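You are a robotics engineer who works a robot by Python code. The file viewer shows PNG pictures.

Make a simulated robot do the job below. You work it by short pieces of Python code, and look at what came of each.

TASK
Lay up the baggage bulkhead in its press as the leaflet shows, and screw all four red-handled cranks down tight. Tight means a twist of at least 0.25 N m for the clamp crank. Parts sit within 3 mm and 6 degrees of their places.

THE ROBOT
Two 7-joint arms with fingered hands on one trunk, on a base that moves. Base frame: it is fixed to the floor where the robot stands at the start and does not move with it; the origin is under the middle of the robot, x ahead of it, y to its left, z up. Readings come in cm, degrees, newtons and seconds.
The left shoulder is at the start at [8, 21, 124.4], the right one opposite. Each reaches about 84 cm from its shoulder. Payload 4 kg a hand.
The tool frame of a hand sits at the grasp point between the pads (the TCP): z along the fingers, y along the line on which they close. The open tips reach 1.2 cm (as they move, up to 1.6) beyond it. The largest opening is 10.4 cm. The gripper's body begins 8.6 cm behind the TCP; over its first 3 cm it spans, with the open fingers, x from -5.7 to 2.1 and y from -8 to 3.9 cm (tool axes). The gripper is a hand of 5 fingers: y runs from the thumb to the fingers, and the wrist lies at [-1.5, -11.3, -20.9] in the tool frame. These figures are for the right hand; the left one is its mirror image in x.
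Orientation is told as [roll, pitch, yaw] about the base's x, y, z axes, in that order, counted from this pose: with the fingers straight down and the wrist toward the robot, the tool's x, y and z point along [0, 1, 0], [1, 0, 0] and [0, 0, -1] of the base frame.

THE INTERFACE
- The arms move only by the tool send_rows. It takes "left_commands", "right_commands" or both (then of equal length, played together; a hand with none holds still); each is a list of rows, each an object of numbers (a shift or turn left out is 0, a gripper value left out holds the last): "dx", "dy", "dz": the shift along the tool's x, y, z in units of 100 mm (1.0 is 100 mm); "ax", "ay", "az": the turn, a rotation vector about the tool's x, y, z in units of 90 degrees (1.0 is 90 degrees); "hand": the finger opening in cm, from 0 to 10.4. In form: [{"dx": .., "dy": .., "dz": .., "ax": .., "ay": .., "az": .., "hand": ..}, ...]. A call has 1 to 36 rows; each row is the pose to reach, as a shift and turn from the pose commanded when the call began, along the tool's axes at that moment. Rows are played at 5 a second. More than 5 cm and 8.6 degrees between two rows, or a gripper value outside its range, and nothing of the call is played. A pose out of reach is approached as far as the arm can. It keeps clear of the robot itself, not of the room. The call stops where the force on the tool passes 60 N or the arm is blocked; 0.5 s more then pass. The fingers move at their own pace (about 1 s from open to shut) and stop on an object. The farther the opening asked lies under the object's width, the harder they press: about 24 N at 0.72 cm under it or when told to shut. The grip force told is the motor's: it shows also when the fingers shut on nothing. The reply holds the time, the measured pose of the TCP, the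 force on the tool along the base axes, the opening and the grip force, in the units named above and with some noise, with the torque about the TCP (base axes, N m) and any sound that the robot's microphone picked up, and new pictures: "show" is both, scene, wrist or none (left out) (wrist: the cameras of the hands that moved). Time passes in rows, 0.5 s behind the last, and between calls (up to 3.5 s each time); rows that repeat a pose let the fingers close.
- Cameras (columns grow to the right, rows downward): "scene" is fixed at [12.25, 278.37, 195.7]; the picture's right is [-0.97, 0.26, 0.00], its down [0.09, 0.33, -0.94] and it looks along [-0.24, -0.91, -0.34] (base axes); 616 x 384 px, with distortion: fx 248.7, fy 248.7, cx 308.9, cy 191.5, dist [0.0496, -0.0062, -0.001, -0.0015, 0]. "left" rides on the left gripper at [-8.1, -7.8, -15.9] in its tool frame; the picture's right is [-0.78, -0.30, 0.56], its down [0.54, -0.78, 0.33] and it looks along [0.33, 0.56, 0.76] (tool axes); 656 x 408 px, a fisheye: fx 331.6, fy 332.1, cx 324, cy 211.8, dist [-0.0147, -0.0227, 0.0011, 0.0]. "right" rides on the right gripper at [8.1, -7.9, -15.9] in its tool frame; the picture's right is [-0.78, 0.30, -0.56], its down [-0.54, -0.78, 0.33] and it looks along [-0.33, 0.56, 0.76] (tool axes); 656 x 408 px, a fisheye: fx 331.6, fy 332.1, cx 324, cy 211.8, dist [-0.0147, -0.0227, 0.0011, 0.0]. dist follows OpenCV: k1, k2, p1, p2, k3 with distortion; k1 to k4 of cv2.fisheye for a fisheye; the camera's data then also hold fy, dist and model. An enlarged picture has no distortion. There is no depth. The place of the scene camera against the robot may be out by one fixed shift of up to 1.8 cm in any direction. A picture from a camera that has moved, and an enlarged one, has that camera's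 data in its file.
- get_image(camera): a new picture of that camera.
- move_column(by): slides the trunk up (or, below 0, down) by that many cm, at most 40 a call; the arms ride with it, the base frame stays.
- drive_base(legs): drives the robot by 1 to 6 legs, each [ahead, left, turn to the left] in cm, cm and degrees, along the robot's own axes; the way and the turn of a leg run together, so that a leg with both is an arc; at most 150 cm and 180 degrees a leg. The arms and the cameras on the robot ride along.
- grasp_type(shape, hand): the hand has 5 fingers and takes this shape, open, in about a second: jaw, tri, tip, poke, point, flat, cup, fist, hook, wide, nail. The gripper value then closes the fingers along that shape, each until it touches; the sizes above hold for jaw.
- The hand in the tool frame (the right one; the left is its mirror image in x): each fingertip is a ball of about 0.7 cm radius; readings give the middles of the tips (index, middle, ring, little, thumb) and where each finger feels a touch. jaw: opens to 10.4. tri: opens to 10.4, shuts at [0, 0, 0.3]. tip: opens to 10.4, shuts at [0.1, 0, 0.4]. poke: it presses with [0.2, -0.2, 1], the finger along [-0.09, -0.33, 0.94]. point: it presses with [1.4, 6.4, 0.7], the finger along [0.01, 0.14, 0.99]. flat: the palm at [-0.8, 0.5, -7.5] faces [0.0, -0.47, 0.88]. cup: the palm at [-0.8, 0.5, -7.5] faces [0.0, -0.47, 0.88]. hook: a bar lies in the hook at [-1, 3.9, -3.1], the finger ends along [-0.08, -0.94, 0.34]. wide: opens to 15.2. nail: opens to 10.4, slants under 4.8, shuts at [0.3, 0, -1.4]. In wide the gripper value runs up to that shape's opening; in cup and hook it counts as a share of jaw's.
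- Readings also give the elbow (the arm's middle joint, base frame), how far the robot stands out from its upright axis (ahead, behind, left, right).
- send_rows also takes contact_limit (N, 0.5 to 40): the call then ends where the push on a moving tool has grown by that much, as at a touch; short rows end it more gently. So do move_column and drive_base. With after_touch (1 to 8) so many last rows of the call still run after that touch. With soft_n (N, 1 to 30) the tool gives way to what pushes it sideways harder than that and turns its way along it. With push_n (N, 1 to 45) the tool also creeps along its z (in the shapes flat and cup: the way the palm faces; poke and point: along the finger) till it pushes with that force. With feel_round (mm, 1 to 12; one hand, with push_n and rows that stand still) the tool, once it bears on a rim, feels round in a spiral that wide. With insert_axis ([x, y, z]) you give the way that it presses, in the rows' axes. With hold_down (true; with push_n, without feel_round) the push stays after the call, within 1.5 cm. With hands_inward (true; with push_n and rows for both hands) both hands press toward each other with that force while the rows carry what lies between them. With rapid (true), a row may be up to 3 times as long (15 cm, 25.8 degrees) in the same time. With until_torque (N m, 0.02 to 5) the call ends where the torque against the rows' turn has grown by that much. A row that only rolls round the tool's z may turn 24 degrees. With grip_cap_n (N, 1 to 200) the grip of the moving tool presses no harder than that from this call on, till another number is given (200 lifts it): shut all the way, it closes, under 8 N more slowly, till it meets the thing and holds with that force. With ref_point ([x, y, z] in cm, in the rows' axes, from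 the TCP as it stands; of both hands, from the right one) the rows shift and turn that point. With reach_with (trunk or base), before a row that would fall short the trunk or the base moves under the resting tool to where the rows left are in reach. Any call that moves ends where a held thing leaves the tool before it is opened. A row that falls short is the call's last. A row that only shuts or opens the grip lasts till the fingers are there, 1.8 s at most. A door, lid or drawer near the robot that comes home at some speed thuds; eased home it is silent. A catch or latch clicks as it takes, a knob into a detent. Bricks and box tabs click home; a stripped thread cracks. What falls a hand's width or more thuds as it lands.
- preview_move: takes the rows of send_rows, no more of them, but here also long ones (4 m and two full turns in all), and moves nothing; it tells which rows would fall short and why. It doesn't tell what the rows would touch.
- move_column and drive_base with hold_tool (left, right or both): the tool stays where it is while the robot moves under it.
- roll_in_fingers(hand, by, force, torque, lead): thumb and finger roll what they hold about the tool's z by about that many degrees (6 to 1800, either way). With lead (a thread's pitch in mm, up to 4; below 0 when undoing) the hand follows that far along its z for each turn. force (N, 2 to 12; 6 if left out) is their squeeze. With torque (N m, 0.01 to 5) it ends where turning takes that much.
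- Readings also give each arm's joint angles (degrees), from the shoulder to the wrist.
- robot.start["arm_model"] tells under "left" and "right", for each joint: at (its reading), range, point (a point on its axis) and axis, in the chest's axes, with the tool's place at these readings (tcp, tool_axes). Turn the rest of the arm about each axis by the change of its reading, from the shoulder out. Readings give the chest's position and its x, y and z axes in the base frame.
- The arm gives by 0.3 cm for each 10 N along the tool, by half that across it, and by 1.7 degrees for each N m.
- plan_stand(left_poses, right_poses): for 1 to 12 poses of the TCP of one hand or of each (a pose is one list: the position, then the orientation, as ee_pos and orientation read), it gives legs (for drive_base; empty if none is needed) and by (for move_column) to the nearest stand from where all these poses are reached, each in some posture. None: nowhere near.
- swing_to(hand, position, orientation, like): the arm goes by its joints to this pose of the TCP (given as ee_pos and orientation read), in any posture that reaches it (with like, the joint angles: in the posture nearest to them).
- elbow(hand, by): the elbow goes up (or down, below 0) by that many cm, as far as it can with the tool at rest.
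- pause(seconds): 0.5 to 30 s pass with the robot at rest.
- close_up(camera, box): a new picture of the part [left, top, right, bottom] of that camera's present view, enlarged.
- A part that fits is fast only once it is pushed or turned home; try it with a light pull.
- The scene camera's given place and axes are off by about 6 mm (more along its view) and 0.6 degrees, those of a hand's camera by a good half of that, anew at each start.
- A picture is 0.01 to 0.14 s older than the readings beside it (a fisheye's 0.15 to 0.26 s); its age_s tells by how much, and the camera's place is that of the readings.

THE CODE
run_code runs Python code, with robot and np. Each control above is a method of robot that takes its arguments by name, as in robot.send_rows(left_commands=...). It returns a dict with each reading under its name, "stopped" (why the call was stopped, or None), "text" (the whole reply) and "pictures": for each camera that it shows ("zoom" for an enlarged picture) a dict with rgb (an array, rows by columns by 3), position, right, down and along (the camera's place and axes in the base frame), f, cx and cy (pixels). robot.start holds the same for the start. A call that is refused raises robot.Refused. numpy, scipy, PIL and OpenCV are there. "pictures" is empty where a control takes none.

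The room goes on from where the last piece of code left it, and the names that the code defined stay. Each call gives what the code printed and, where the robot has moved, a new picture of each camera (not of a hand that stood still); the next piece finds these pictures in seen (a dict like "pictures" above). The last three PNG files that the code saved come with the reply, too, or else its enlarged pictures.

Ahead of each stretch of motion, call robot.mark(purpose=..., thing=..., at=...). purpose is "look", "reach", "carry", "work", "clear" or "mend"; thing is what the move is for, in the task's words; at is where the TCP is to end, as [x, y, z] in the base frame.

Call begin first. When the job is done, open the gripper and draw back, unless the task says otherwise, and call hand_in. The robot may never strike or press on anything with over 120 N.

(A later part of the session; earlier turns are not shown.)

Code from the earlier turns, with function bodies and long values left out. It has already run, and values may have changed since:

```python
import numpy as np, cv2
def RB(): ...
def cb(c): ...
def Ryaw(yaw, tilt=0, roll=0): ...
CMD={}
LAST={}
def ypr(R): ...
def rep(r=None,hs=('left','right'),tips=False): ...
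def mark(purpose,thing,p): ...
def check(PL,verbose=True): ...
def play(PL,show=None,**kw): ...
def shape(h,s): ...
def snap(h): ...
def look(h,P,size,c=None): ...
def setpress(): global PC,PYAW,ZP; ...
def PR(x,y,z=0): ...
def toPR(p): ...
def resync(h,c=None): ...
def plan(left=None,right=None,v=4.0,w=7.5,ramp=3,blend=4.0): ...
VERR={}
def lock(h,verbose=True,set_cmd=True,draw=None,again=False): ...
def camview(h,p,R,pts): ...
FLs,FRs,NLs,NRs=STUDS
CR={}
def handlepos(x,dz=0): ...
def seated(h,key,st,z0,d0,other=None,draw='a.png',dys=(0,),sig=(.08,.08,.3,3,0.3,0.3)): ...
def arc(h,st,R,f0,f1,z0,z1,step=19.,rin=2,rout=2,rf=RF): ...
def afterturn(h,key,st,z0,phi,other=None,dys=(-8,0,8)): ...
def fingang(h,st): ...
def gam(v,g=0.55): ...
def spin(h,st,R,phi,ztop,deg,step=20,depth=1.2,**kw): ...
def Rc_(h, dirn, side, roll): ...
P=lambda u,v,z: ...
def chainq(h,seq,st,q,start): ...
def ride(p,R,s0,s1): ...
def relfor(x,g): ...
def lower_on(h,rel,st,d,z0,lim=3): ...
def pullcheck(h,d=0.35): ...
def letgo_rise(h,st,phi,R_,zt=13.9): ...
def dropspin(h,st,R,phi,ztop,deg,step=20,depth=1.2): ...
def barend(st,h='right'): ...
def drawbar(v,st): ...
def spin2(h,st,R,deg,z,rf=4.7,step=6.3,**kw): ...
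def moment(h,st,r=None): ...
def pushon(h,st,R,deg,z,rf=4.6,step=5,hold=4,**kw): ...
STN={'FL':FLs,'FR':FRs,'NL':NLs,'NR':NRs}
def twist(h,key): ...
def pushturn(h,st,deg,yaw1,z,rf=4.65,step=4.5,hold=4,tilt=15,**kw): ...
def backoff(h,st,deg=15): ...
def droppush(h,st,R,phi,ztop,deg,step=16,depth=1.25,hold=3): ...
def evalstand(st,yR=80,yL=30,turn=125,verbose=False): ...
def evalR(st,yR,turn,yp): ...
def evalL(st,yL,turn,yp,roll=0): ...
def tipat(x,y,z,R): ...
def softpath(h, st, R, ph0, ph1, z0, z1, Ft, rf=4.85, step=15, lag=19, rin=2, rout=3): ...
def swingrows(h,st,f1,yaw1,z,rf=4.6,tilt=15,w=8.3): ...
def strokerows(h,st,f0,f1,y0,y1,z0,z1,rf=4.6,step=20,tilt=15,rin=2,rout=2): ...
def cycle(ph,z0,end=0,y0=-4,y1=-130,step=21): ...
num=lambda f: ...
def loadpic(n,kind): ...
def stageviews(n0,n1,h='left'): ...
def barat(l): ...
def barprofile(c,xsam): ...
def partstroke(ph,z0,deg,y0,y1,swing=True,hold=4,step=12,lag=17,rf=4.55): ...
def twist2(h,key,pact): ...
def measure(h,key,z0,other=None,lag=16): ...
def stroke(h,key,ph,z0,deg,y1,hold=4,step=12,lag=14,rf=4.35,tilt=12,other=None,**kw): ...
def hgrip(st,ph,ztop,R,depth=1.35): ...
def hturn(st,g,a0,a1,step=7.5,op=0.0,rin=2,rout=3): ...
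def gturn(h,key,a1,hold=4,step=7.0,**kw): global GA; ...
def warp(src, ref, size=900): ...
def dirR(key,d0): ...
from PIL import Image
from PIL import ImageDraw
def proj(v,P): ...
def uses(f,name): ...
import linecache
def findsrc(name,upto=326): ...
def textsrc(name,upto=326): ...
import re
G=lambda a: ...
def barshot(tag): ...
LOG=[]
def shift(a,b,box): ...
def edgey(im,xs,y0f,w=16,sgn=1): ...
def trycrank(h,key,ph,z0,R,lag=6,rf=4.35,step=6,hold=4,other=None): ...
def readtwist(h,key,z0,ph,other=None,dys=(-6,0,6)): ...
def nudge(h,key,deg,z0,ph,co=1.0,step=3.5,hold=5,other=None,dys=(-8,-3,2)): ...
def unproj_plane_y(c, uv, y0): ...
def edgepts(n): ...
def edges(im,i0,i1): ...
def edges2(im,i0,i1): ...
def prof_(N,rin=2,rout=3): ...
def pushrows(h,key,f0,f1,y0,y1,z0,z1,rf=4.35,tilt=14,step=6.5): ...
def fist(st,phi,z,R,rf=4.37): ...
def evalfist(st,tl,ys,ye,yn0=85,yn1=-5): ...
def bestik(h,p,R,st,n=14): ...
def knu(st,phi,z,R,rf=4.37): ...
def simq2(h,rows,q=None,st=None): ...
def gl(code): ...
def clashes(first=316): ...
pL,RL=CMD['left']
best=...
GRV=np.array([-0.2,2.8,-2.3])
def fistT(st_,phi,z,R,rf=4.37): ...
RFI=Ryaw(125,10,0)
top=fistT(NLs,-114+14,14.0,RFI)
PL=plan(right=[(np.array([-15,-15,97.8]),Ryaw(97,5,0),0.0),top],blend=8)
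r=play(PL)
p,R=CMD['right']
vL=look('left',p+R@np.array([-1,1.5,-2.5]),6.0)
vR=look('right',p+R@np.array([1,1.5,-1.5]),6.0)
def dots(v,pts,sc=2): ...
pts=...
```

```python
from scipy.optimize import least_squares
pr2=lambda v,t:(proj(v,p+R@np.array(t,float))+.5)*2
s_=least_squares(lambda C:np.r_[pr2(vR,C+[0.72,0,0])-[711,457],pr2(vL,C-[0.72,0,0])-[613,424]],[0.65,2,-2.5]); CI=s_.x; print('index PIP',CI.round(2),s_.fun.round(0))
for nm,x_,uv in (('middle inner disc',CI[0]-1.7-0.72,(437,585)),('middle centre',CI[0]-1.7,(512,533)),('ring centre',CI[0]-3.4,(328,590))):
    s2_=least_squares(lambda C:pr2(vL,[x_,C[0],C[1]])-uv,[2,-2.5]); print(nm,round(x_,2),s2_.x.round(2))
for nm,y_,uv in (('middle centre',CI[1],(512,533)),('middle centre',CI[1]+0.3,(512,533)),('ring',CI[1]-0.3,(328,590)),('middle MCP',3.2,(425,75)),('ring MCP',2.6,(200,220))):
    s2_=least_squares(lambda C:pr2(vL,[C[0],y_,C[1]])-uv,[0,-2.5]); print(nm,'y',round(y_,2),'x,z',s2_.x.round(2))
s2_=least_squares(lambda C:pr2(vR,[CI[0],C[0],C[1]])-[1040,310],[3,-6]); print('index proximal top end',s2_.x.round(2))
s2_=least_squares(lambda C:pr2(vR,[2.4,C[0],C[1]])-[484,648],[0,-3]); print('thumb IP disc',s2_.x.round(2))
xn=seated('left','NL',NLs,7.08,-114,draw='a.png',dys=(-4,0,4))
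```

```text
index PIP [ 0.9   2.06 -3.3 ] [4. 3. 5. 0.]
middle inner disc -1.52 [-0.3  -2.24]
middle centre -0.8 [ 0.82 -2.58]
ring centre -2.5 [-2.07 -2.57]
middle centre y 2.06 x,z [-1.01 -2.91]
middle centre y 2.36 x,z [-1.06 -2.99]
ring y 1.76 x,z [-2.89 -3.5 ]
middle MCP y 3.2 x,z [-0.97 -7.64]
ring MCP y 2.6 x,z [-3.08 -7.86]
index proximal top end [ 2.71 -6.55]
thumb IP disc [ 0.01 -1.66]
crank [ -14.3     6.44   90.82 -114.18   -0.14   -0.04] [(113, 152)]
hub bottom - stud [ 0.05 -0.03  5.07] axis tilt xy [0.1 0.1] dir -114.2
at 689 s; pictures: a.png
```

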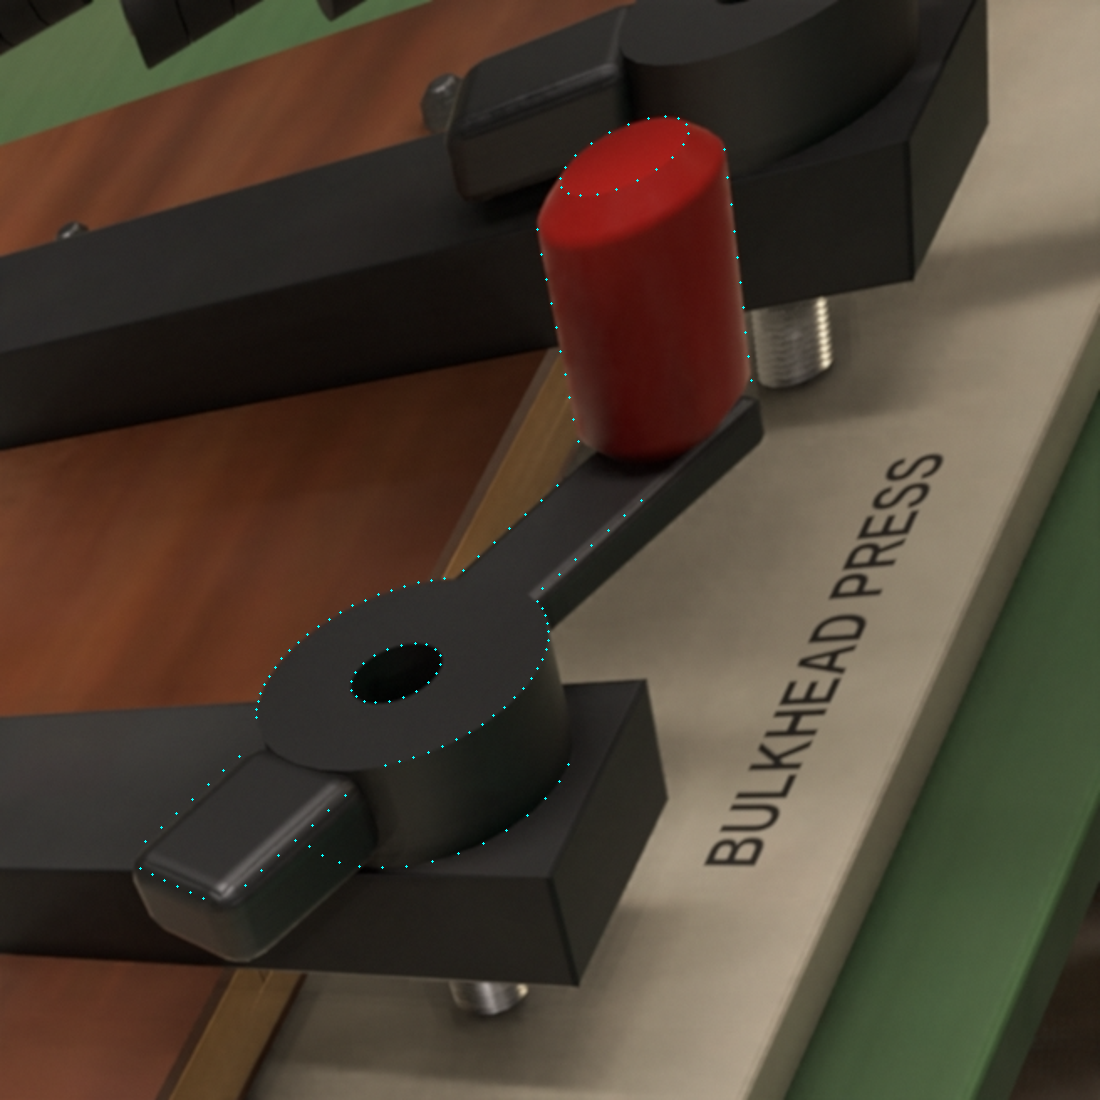

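```python
GRV=np.array([-0.05,3.53,-2.78])
def grvang(st_,pose=None):
    p,R=pose or CMD['right']; t=toPR(p+R@GRV); return np.degrees(np.arctan2(t[1]-st_[1],t[0]-st_[0]))+PYAW,np.hypot(t[0]-st_[0],t[1]-st_[1]),t[2]
def fistrows(st_,f0,f1,y0,y1,z0,z1,r0=4.37,r1=4.37,tilt=12,step=6.0):
    n=1
    while prof_(n).sum()*step<abs(f1-f0) or prof_(n).sum()*7.5<abs(y1-y0): n+=1
    s=np.cumsum(prof_(n)); s/=s[-1]
    return [fistT(st_,f0+(f1-f0)*t,z0+(z1-z0)*t,Ryaw(y0+(y1-y0)*t,tilt,0),r0+(r1-r0)*t) for t in s]
def fistread(key,z0,ph,dys=(-10,-5,0,5,10)):
    nom=CMD['right']; VERR.pop('left',None); VERR.pop('right',None); resync('right'); act=CMD['right']; CMD['right']=nom
    lock('left',again=True,verbose=False); x=seated('left',key,STN[key],z0,ph,dys=dys); CR[key][2]=ZP+z0
    print('groove nominal',np.round(grvang(STN[key],nom),2),'actual',np.round(grvang(STN[key],act),2)); twist('right',key); twist2('right',key,act[0]); print('last F',np.round(RB().T@np.array(LAST['right_force']),1)); return x
f0,r0,z0=grvang(NLs); print(f0,r0,z0)
drop=[fistT(NLs,f0+(-99-f0)*min(1,2*t),z0+(8.7-z0)*t,Ryaw(125,10+2*t,0),r0+(4.37-r0)*min(1,2*t)) for t in (0.12,0.42,0.72,0.93)]
s=simq2('right',drop); assert s[:,3].min()>8 and check({'right':drop})
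rows=fistrows(NLs,-99,-170,125,92,8.7,8.68); rows+=[rows[-1]]*4
s=simq2('right',drop+rows); print(len(rows),s[:,3].min().round(),s[:,4].max().round(2)); assert s[:,3].min()>8 and check({'right':drop+rows})
mark('reach','crank',drop[-1][0]); r=play({'right':drop}); rep(r,('right',))
if not r.get('stopped') and np.linalg.norm(LAST['right_force'])<3:
    mark('work','crank',rows[-1][0]); r=play({'right':rows},contact_limit=28); rep(r,('right',),True)
    x=fistread('NL',7.06,-158)
```

```text
-109.03475743882892 4.135752358265011 14.601701728558538
18 15.0 0.0
  > right joints allow a turn about the tool's z of: [260.0, -70.0]
t 690.3 stand [-60.19  12.49   0.   128.23]
right p [-13.36  -0.28  89.3 ] ypr [125.   12.2   0.1] | meas-cmd [ 0.06 -0.05 -0.12] [0.2 0.3 0. ]
    F [0.4 0.5 0.9] T [-0.01  0.02  0.02] open 0.01 grip 0.1 fist elbow [-32. -22. 111.] q [  28.   56.  -69.   49.   98.  -98. -109.]
STOPPED: stopped in row 9 (right hand): the force on the tool changed by as much as was asked; the commanded pose now lies on the row's line, as far along as the tool got
  > right_touch: [-, [-0.47, 2.81, -2.96], -, -, -]
  > right joints allow a turn about the tool's z of: [170.0, -100.0]
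  > stopped in row 9 (right hand): the force on the tool changed by as much as was asked; the commanded pose now lies on the row's line, as far along as the tool got
t 692.7 stand [-60.23  12.51   0.   128.2 ]
right p [-15.51  -0.18  89.21] ypr [104.   13.5   1.8] | meas-cmd [0. 0. 0.] [0. 0. 0.]
    F [ 4.6 -5.4 -0.2] T [ 0.17  0.15 -0.1 ] open 0.01 grip 0.1 fist elbow [-38. -25. 108.] q [ 44.  46. -70.  67.  94. -88. -90.]
    tips [[0.55, -0.57, -5.79], [-1.01, -0.77, -5.81], [-2.54, -1.01, -6.18], [-3.72, -1.04, -6.68], [1.97, 1.83, -1.9]]
right cam-cmd [-0.04 -0.01  0.07] [-0.    0.    0.08] cam-meas [-0.04 -0.01  0.07]
crank [ -14.24    6.34   90.69 -159.88    0.21    0.14] [(79, 152)]
hub bottom - stud [ 0.12 -0.13  4.94] axis tilt xy [-0.2  0.1] dir -159.9
groove nominal [-113.44    4.27    8.98] actual [-113.9     4.29    9.05]
F bench [-0.03 -0.05 -0.2 ] handle -159.9 twist 0.001 (at handle centre 0.002 )
twist by wrench -0.101 F [-0.  -0.1 -0.2]
last F [ 4.6 -5.4 -0.2]
at 693 s; pictures: scene, right, a.png
```

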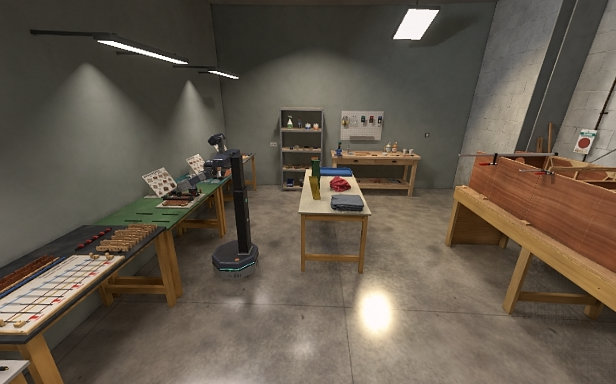

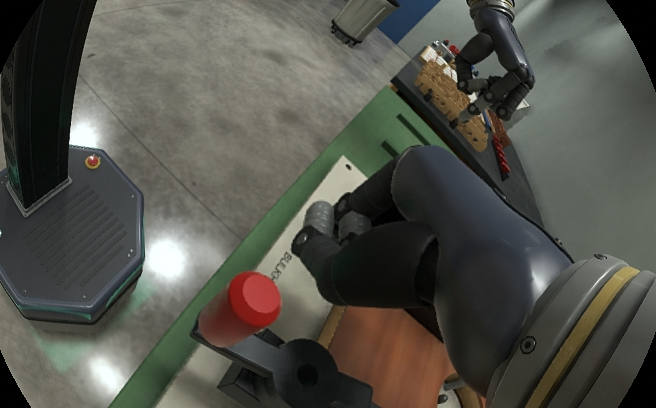

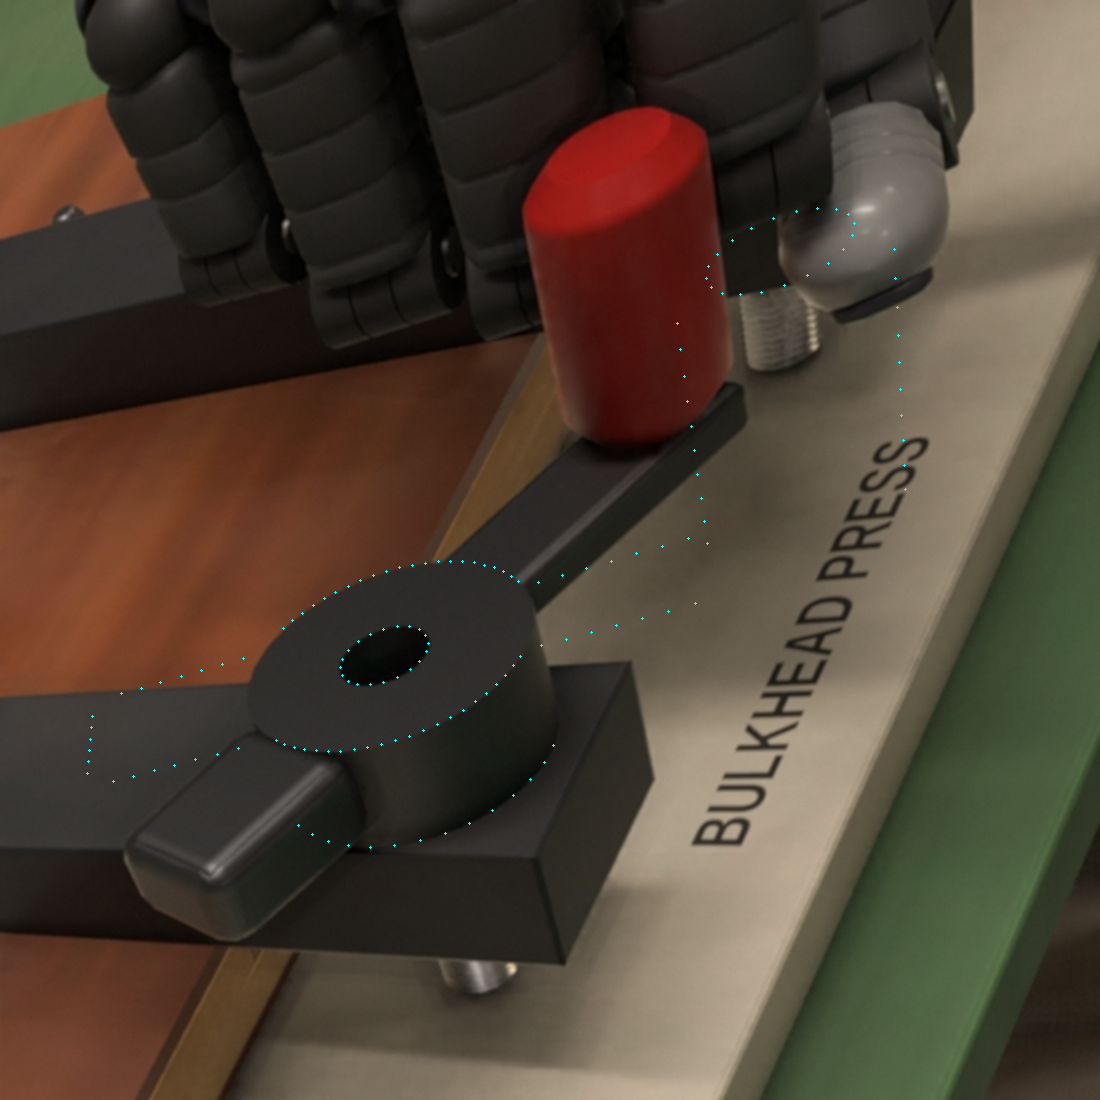

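```python
xn=seated('left','NL',NLs,7.07,-115,draw='a.png',dys=(-4,0,4))
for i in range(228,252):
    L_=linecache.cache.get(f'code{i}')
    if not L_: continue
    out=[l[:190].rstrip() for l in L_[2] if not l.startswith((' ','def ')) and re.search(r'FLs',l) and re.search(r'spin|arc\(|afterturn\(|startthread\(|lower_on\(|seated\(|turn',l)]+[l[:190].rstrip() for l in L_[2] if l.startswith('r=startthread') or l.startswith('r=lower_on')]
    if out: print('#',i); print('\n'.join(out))
for e in LOG[-2:]: print(e['time'],e.get('right_force'),e.get('right_wrist_torque'),e.get('sound'),[k for k in e if 'sound' in k or 'micro' in k])
```

```text
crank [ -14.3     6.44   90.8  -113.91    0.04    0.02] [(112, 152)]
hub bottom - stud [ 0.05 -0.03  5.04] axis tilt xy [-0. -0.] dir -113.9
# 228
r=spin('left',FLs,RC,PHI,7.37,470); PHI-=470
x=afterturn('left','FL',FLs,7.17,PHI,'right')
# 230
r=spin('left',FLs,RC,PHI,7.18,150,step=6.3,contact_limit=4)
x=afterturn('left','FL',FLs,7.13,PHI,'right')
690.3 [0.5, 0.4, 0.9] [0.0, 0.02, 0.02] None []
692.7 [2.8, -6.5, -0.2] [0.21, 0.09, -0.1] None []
at 693 s; pictures: a.png
```

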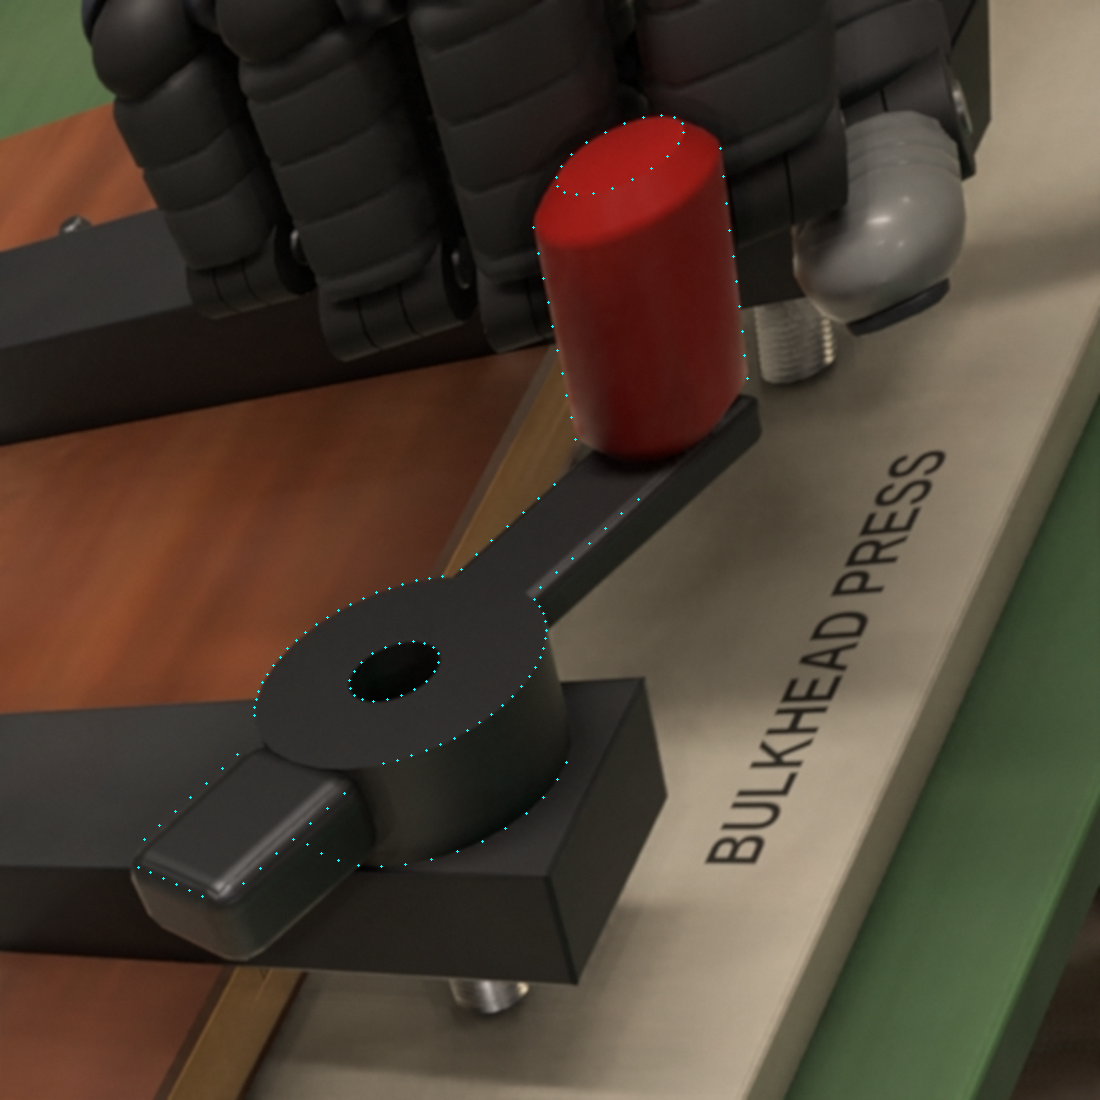

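```python
VERR.pop('right',None); resync('right'); f0,r0,z0=grvang(NLs); y0,t0,ro=ypr(CMD['right'][1]); print(f0,r0,z0,y0,t0,ro)
b=[fistT(NLs,f0+a,z0+dz,Ryaw(y0-w,12,0),r0) for a,dz,w in ((7,0.1,0),(12,1.4,0.5),(13,3.6,1.5))]
RN2=Ryaw(96,12,0); top=fistT(NRs,-170+15,14.2,RN2)
old=CMD['right']; CMD['right']=b[-1][:2]
PL=plan(right=[(b[-1][0]+[-0.2,-0.5,2.0],Ryaw(101,12,0),0.0),(top[0]+[0,0.3,0.2],RN2,0.0)],blend=2,ramp=2); CMD['right']=old
rows=b+PL['right']; s=simq2('right',rows); print(len(rows),s[:,3].min().round(),np.array([toPR(a[0]+a[1]@GRV) for a in rows]).round(1).tolist()); assert s[:,3].min()>8 and check({'right':rows})
mark('reach','crank',top[0]); r=play({'right':rows}); rep(r,('right',))
VERR.pop('right',None); VERR.pop('left',None); resync('right'); lock('right',again=True); print(grvang(NRs))
lock('left',again=True,verbose=False); xn=seated('right','NR',NRs,7.07,-170,other='left',dys=(-3,0,3))
```

```text
right cam-cmd [-0.04 -0.01  0.07] [-0.    0.    0.08] cam-meas [-0.04 -0.01  0.07]
-113.89548124856599 4.293985502804277 9.049053957755362 104.08 13.5 1.8
10 17.0 [[-15.5, 2.7, 9.1], [-15.1, 2.6, 10.4], [-15.0, 2.6, 12.6], [-15.2, 2.1, 14.1], [-16.0, -0.6, 14.6], [-16.8, -3.5, 14.5], [-17.7, -6.4, 14.4], [-18.1, -7.9, 14.4], [-18.2, -8.3, 14.4], [-18.2, -8.4, 14.4]]
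  > right joints allow a turn about the tool's z of: [160.0, -110.0]
t 695.0 stand [-60.19  12.49   0.   128.17]
right p [-18.2  -11.27  94.64] ypr [97.1 11.3 -0.8] | meas-cmd [-0.1   0.27 -0.06] [-0.6 -0.9  0.9]
    F [ 0.7 -0.8  0.2] T [-0.02 -0.02  0.  ] open 0.01 grip 0.0 fist elbow [-45. -29. 108.] q [ 65.  48. -69.  79.  93. -97. -87.]
right cam-cmd [-0.27  0.21 -0.02] [-0.63 -0.91  0.9 ] cam-meas [-0.17 -0.07  0.04]
lock right [(17, 26), (20, 20), (14, 14), (11, 11), (3, 3)] err [-0.07  0.14 -0.12 -0.1   0.08  0.22]
   actual-cmd [ 0.09  0.08 -0.21] [ 0.   -0.19 -0.03]
(np.float64(-163.9673475182645), np.float64(4.425740149748127), np.float64(14.134850252547551))
crank [ -14.4    -7.17   90.85 -169.61    0.21   -0.12] [(26, 152), (123, 152)]
hub bottom - stud [-0.   -0.04  5.1 ] axis tilt xy [-0.2 -0.2] dir -169.6
at 695 s; pictures: scene, right, a.png
```

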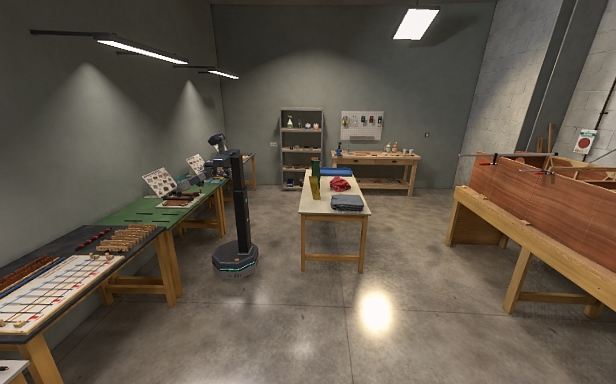

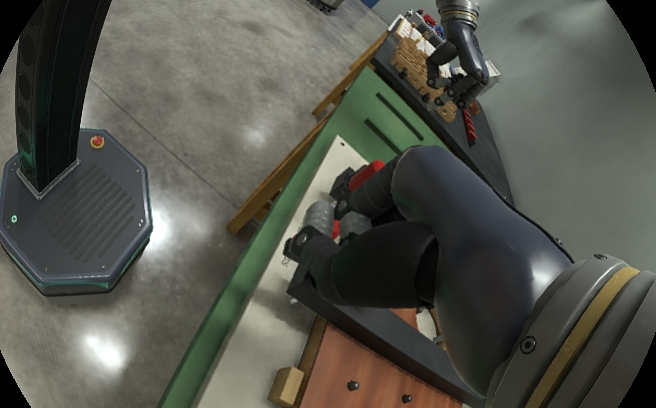

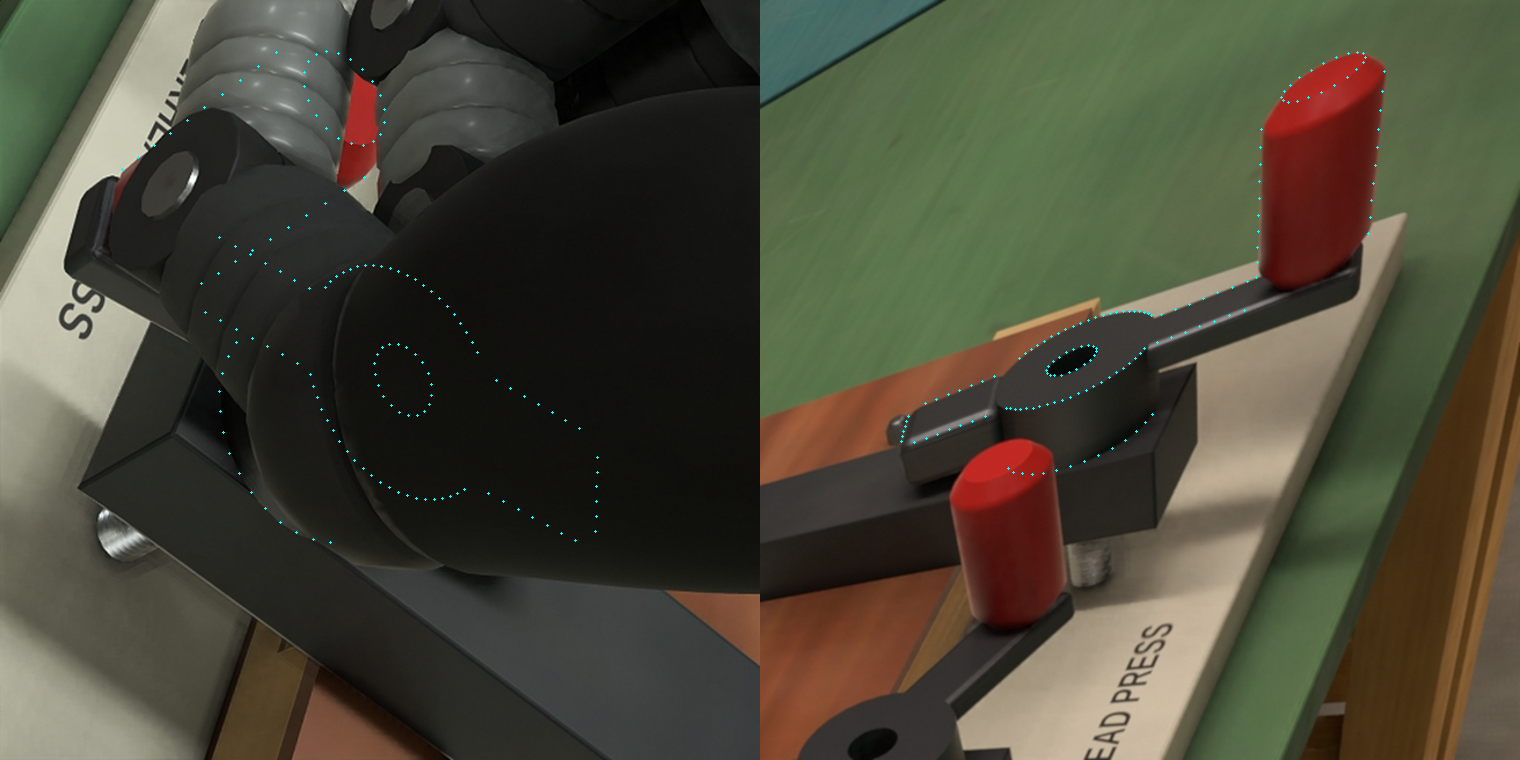

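```python
def fistpush(key,ph,ya,yb,deg,lim=18,gap=13,tilt=12,drop=True,step=5.0):
    st_=STN[key]; f0,r0,z0=grvang(st_); f0=ph+((f0-ph+180)%360-180); y0,t0,_=ypr(CMD['right'][1]); y0=ya+((y0-ya+180)%360-180)
    dr=[fistT(st_,f0+(ph+gap-f0)*min(1,2.5*t),z0+(8.7-z0)*t,Ryaw(y0+(ya-y0)*t,t0+(tilt-t0)*t,0),r0+(4.37-r0)*min(1,2*t)) for t in (0.1,0.4,0.72,0.93)] if drop else []
    rows=fistrows(st_,ph+gap if drop else f0,ph-deg,ya if drop else y0,yb,8.7,8.68,tilt=tilt,step=step); rows+=[rows[-1]]*3
    s=simq2('right',dr+rows); print(len(rows),s[:,3].min().round(),s[:,4].max().round(2),s[:,2].min().round()); assert s[:,3].min()>6 and check({'right':dr+rows})
    if dr:
        mark('reach','crank',dr[-1][0]); r=play({'right':dr}); rep(r,('right',))
        if r.get('stopped') or np.linalg.norm(LAST['right_force'])>3: return None
    mark('work','crank',rows[-1][0]); r=play({'right':rows},contact_limit=lim); rep(r,('right',),True); return r
r=fistpush('NR',-169.6,98,62,62)
VERR.pop('right',None); resync('right'); ga=grvang(NRs); print(ga)
lock('left',again=True,verbose=False); xn=seated('left','NR',NRs,7.07,ga[0],dys=(-10,-5,0,5)); print(np.round(RB().T@np.array(LAST['right_force']),1))
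```

```text
20 17.0 0.0 100.0
  > right joints allow a turn about the tool's z of: [150.0, -100.0]
t 696.8 stand [-60.19  12.49   0.   128.19]
right p [-18.05 -11.71  89.76] ypr [97.9 12.   0.5] | meas-cmd [-0.    0.01  0.38] [-0.   0.5  0.1]
    F [-0.2  0.7  0.1] T [0.01 0.03 0.04] open 0.01 grip 0.2 fist elbow [-44. -28. 107.] q [ 63.  46. -72.  71.  92. -95. -95.]
STOPPED: stopped in row 10 (right hand): the force on the tool changed by as much as was asked; the commanded pose now lies on the row's line, as far along as the tool got
  > right_touch: [[0.51, 2.8, -3.32], [-0.49, 2.86, -3.05], -, -, -]
  > right joints allow a turn about the tool's z of: [160.0, -120.0]
  > stopped in row 10 (right hand): the force on the tool changed by as much as was asked; the commanded pose now lies on the row's line, as far along as the tool got
t 699.2 stand [-60.19  12.51   0.   128.21]
right p [-19.02 -10.01  89.3 ] ypr [80.7 13.   0.4] | meas-cmd [0. 0. 0.] [0. 0. 0.]
    F [-3.3 -6.8  0.4] T [ 0.3  -0.08  0.06] open 0.01 grip 0.3 fist elbow [-50. -25. 103.] q [ 75.  36. -74.  84.  84. -88. -82.]
    tips [[0.55, -0.57, -5.79], [-1.02, -0.73, -5.7], [-2.54, -1.01, -6.18], [-3.72, -1.04, -6.68], [1.97, 1.83, -1.9]]
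right cam-cmd [-0.14  0.06  0.08] [-0.05 -0.04 -0.08] cam-meas [-0.14  0.06  0.08]
(np.float64(-179.28624128350776), np.float64(4.247292419030103), np.float64(9.122240863723803))
crank [ -14.39   -7.2    90.82 -176.62    0.25   -0.25] [(114, 152)]
hub bottom - stud [ 0.01 -0.06  5.06] axis tilt xy [-0.2 -0.3] dir -176.6
[-3.3 -6.8  0.4]
at 699 s; pictures: scene, right, a.png
```

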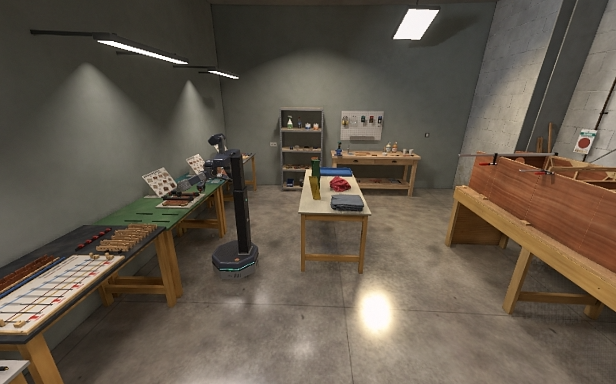

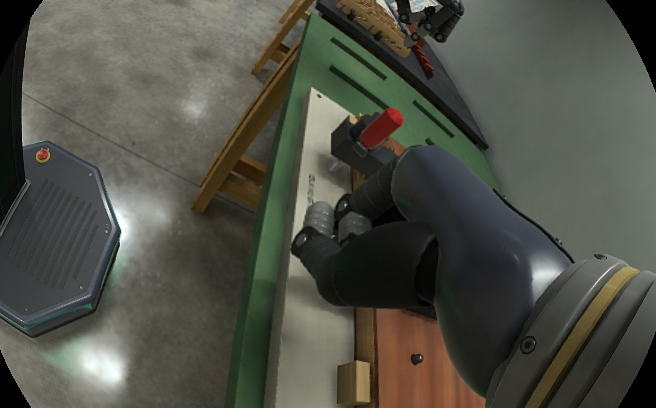

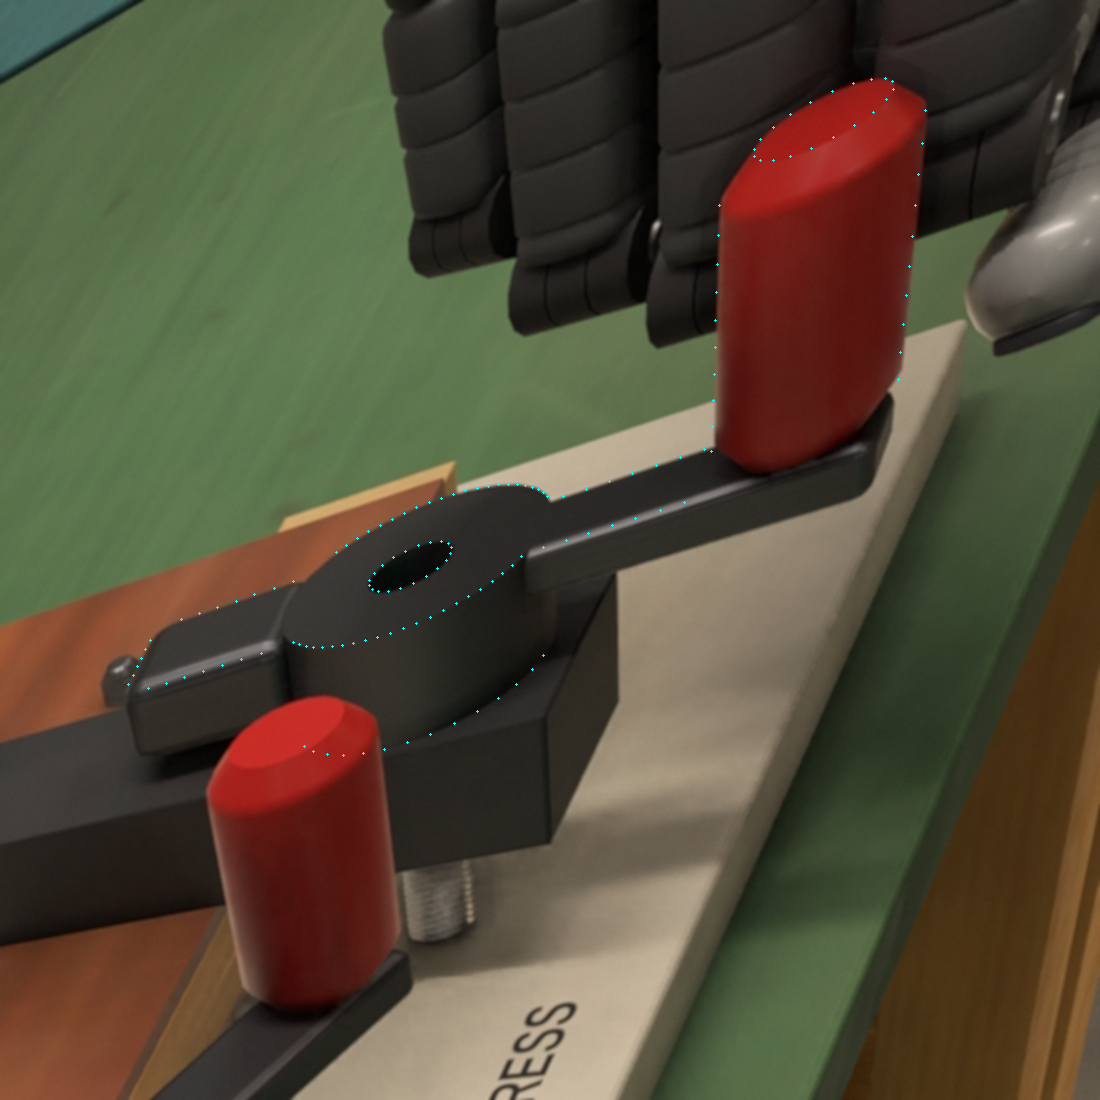

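```python
CR['NR']=np.r_[PR(*NRs,7.07),-176.6,0,0]
f0,r0,z0=grvang(NRs); f0=-180+((f0+180+180)%360-180); print(f0)
rows=fistrows(NRs,f0,f0-40,ypr(CMD['right'][1])[0],62,z0,z0-0.2,r0,4.3,tilt=12,step=4.0); s=simq2('right',rows); print(len(rows),s[:,3].min().round()); assert check({'right':rows})
mark('work','crank',rows[-1][0]); r=play({'right':rows},contact_limit=14); rep(r,('right',),True)
VERR.pop('right',None); resync('right'); ga=grvang(NRs); print(ga)
VERR.pop('left',None); lock('left',again=True,verbose=False); xn=seated('left','NR',NRs,7.07,ga[0],dys=(-10,-5,0,5))
```

```text
-179.28624128350776
12 17.0
STOPPED: stopped in row 6 (right hand): the force on the tool changed by as much as was asked; the commanded pose now lies on the row's line, as far along as the tool got
  > right_touch: [[0.51, 2.76, -3.29], -, -, -, -]
  > right joints allow a turn about the tool's z of: [160.0, -140.0]
  > stopped in row 6 (right hand): the force on the tool changed by as much as was asked; the commanded pose now lies on the row's line, as far along as the tool got
t 700.8 stand [-60.18  12.52   0.   128.21]
right p [-19.19 -10.07  89.34] ypr [74.7 12.9 -0.3] | meas-cmd [0. 0. 0.] [0. 0. 0.]
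    F [-5.2 -9.3  0.6] T [ 0.37 -0.19  0.11] open 0.01 grip 0.1 fist elbow [-52. -24. 102.] q [ 81.  32. -75.  88.  80. -86. -78.]
    tips [[0.62, -0.53, -5.77], [-0.99, -0.67, -5.63], [-2.54, -1.01, -6.18], [-3.72, -1.04, -6.68], [1.97, 1.83, -1.9]]
right cam-cmd [-0.08 -0.05  0.06] [-0.11  0.13  0.03] cam-meas [-0.08 -0.05  0.06]
(np.float64(-176.14206593286326), np.float64(4.1050654477130015), np.float64(9.140965404523314))
crank [ -14.3    -7.21   90.7  -176.67    0.4    -0.24] [(117, 152)]
hub bottom - stud [ 0.1  -0.07  4.95] axis tilt xy [-0.4 -0.3] dir -176.7
at 701 s; pictures: scene, right, a.png
```

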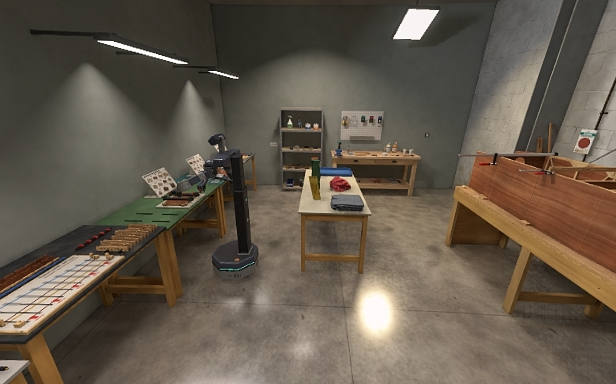

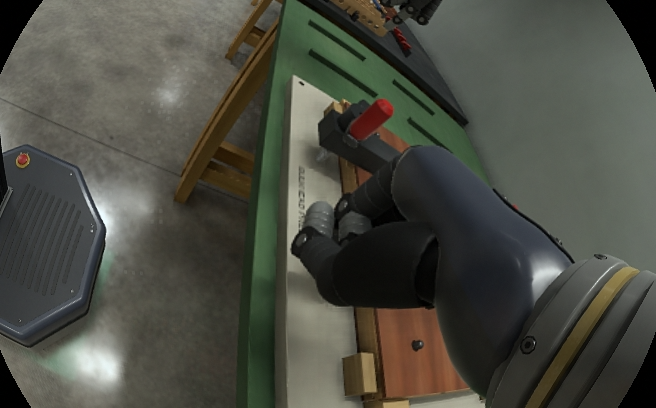

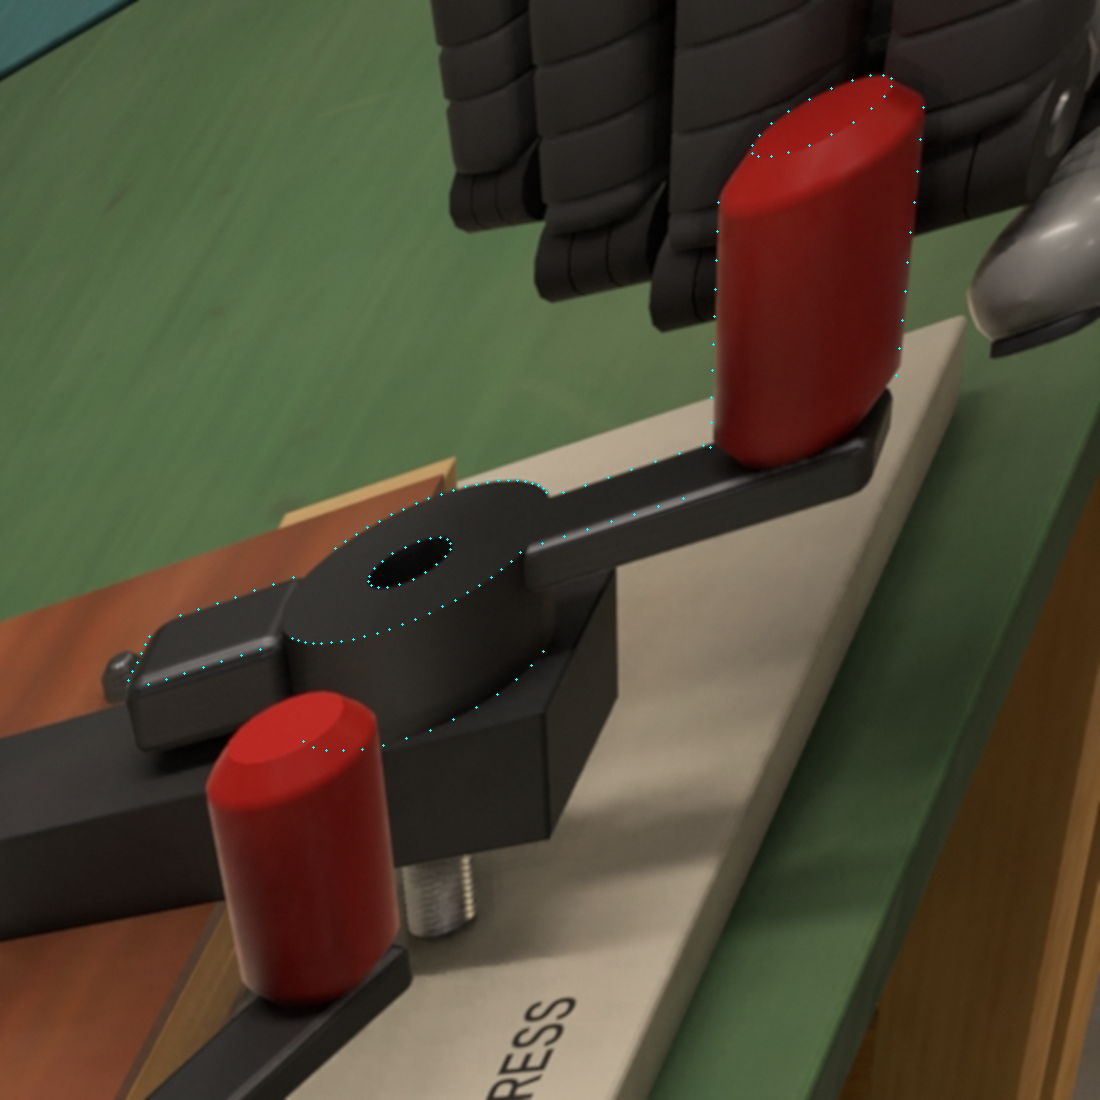

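```python
cA=cb(loadpic(2938,'left')); cB=cb(loadpic(2992,'left')); cC=snap('left')
W=Image.new('RGB',(1968,1632))
for i,c_ in enumerate((cA,cC)): W.paste(Image.fromarray(c_['rgb']).crop((0,0,656,272)).resize((1968,816),Image.LANCZOS),(0,816*i))
W.save('a.png'); print(textsrc('ray'), textsrc('onplane'), textsrc('tri'))
```

```text
('code5', "def ray(c,uv):\n    u,v=uv; fy=c.get('fy',c['f']); m=c.get('model',None)\n    a,b=(u-c['cx'])/c['f'],(v-c['cy'])/fy\n    if m=='fisheye':\n        td=np.hypot(a,b); th=td; k=c['dist']\n        for i in range(20): th=td/(1+k[0]*th**2+k[1]*th**4+k[2]*th**6+k[3]*th**8)\n        d=np.array([a/td*np.sin(th),b/td*np.sin(th),np.cos(th)])\n    elif m=='radial':\n        K=np.array([[c['f'],0,c['cx']],[0,fy,c['cy']],[0,0,1.]])\n        p=cv2.undistortPoints(np.array([[[u,v]]],float),K,np.array(c['dist']))[0,0]; d=np.array([p[0],p[1],1])\n    else: d=np.array([a,b,1.])\n    d=d@camR(c); return d/np.linalg.norm(d)\n") None ('code5', "def tri(obs):\n    A=np.zeros((3,3)); b=np.zeros(3); L=[]\n    for c,uv in obs:\n        d=ray(c,uv); p=np.array(c['position'],float); M=np.eye(3)-np.outer(d,d); A+=M; b+=M@p; L.append((M,p))\n    X=np.linalg.solve(A,b); return X,[float(np.linalg.norm(M@(X-p))) for M,p in L]\n")
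at 701 s; pictures: a.png
```

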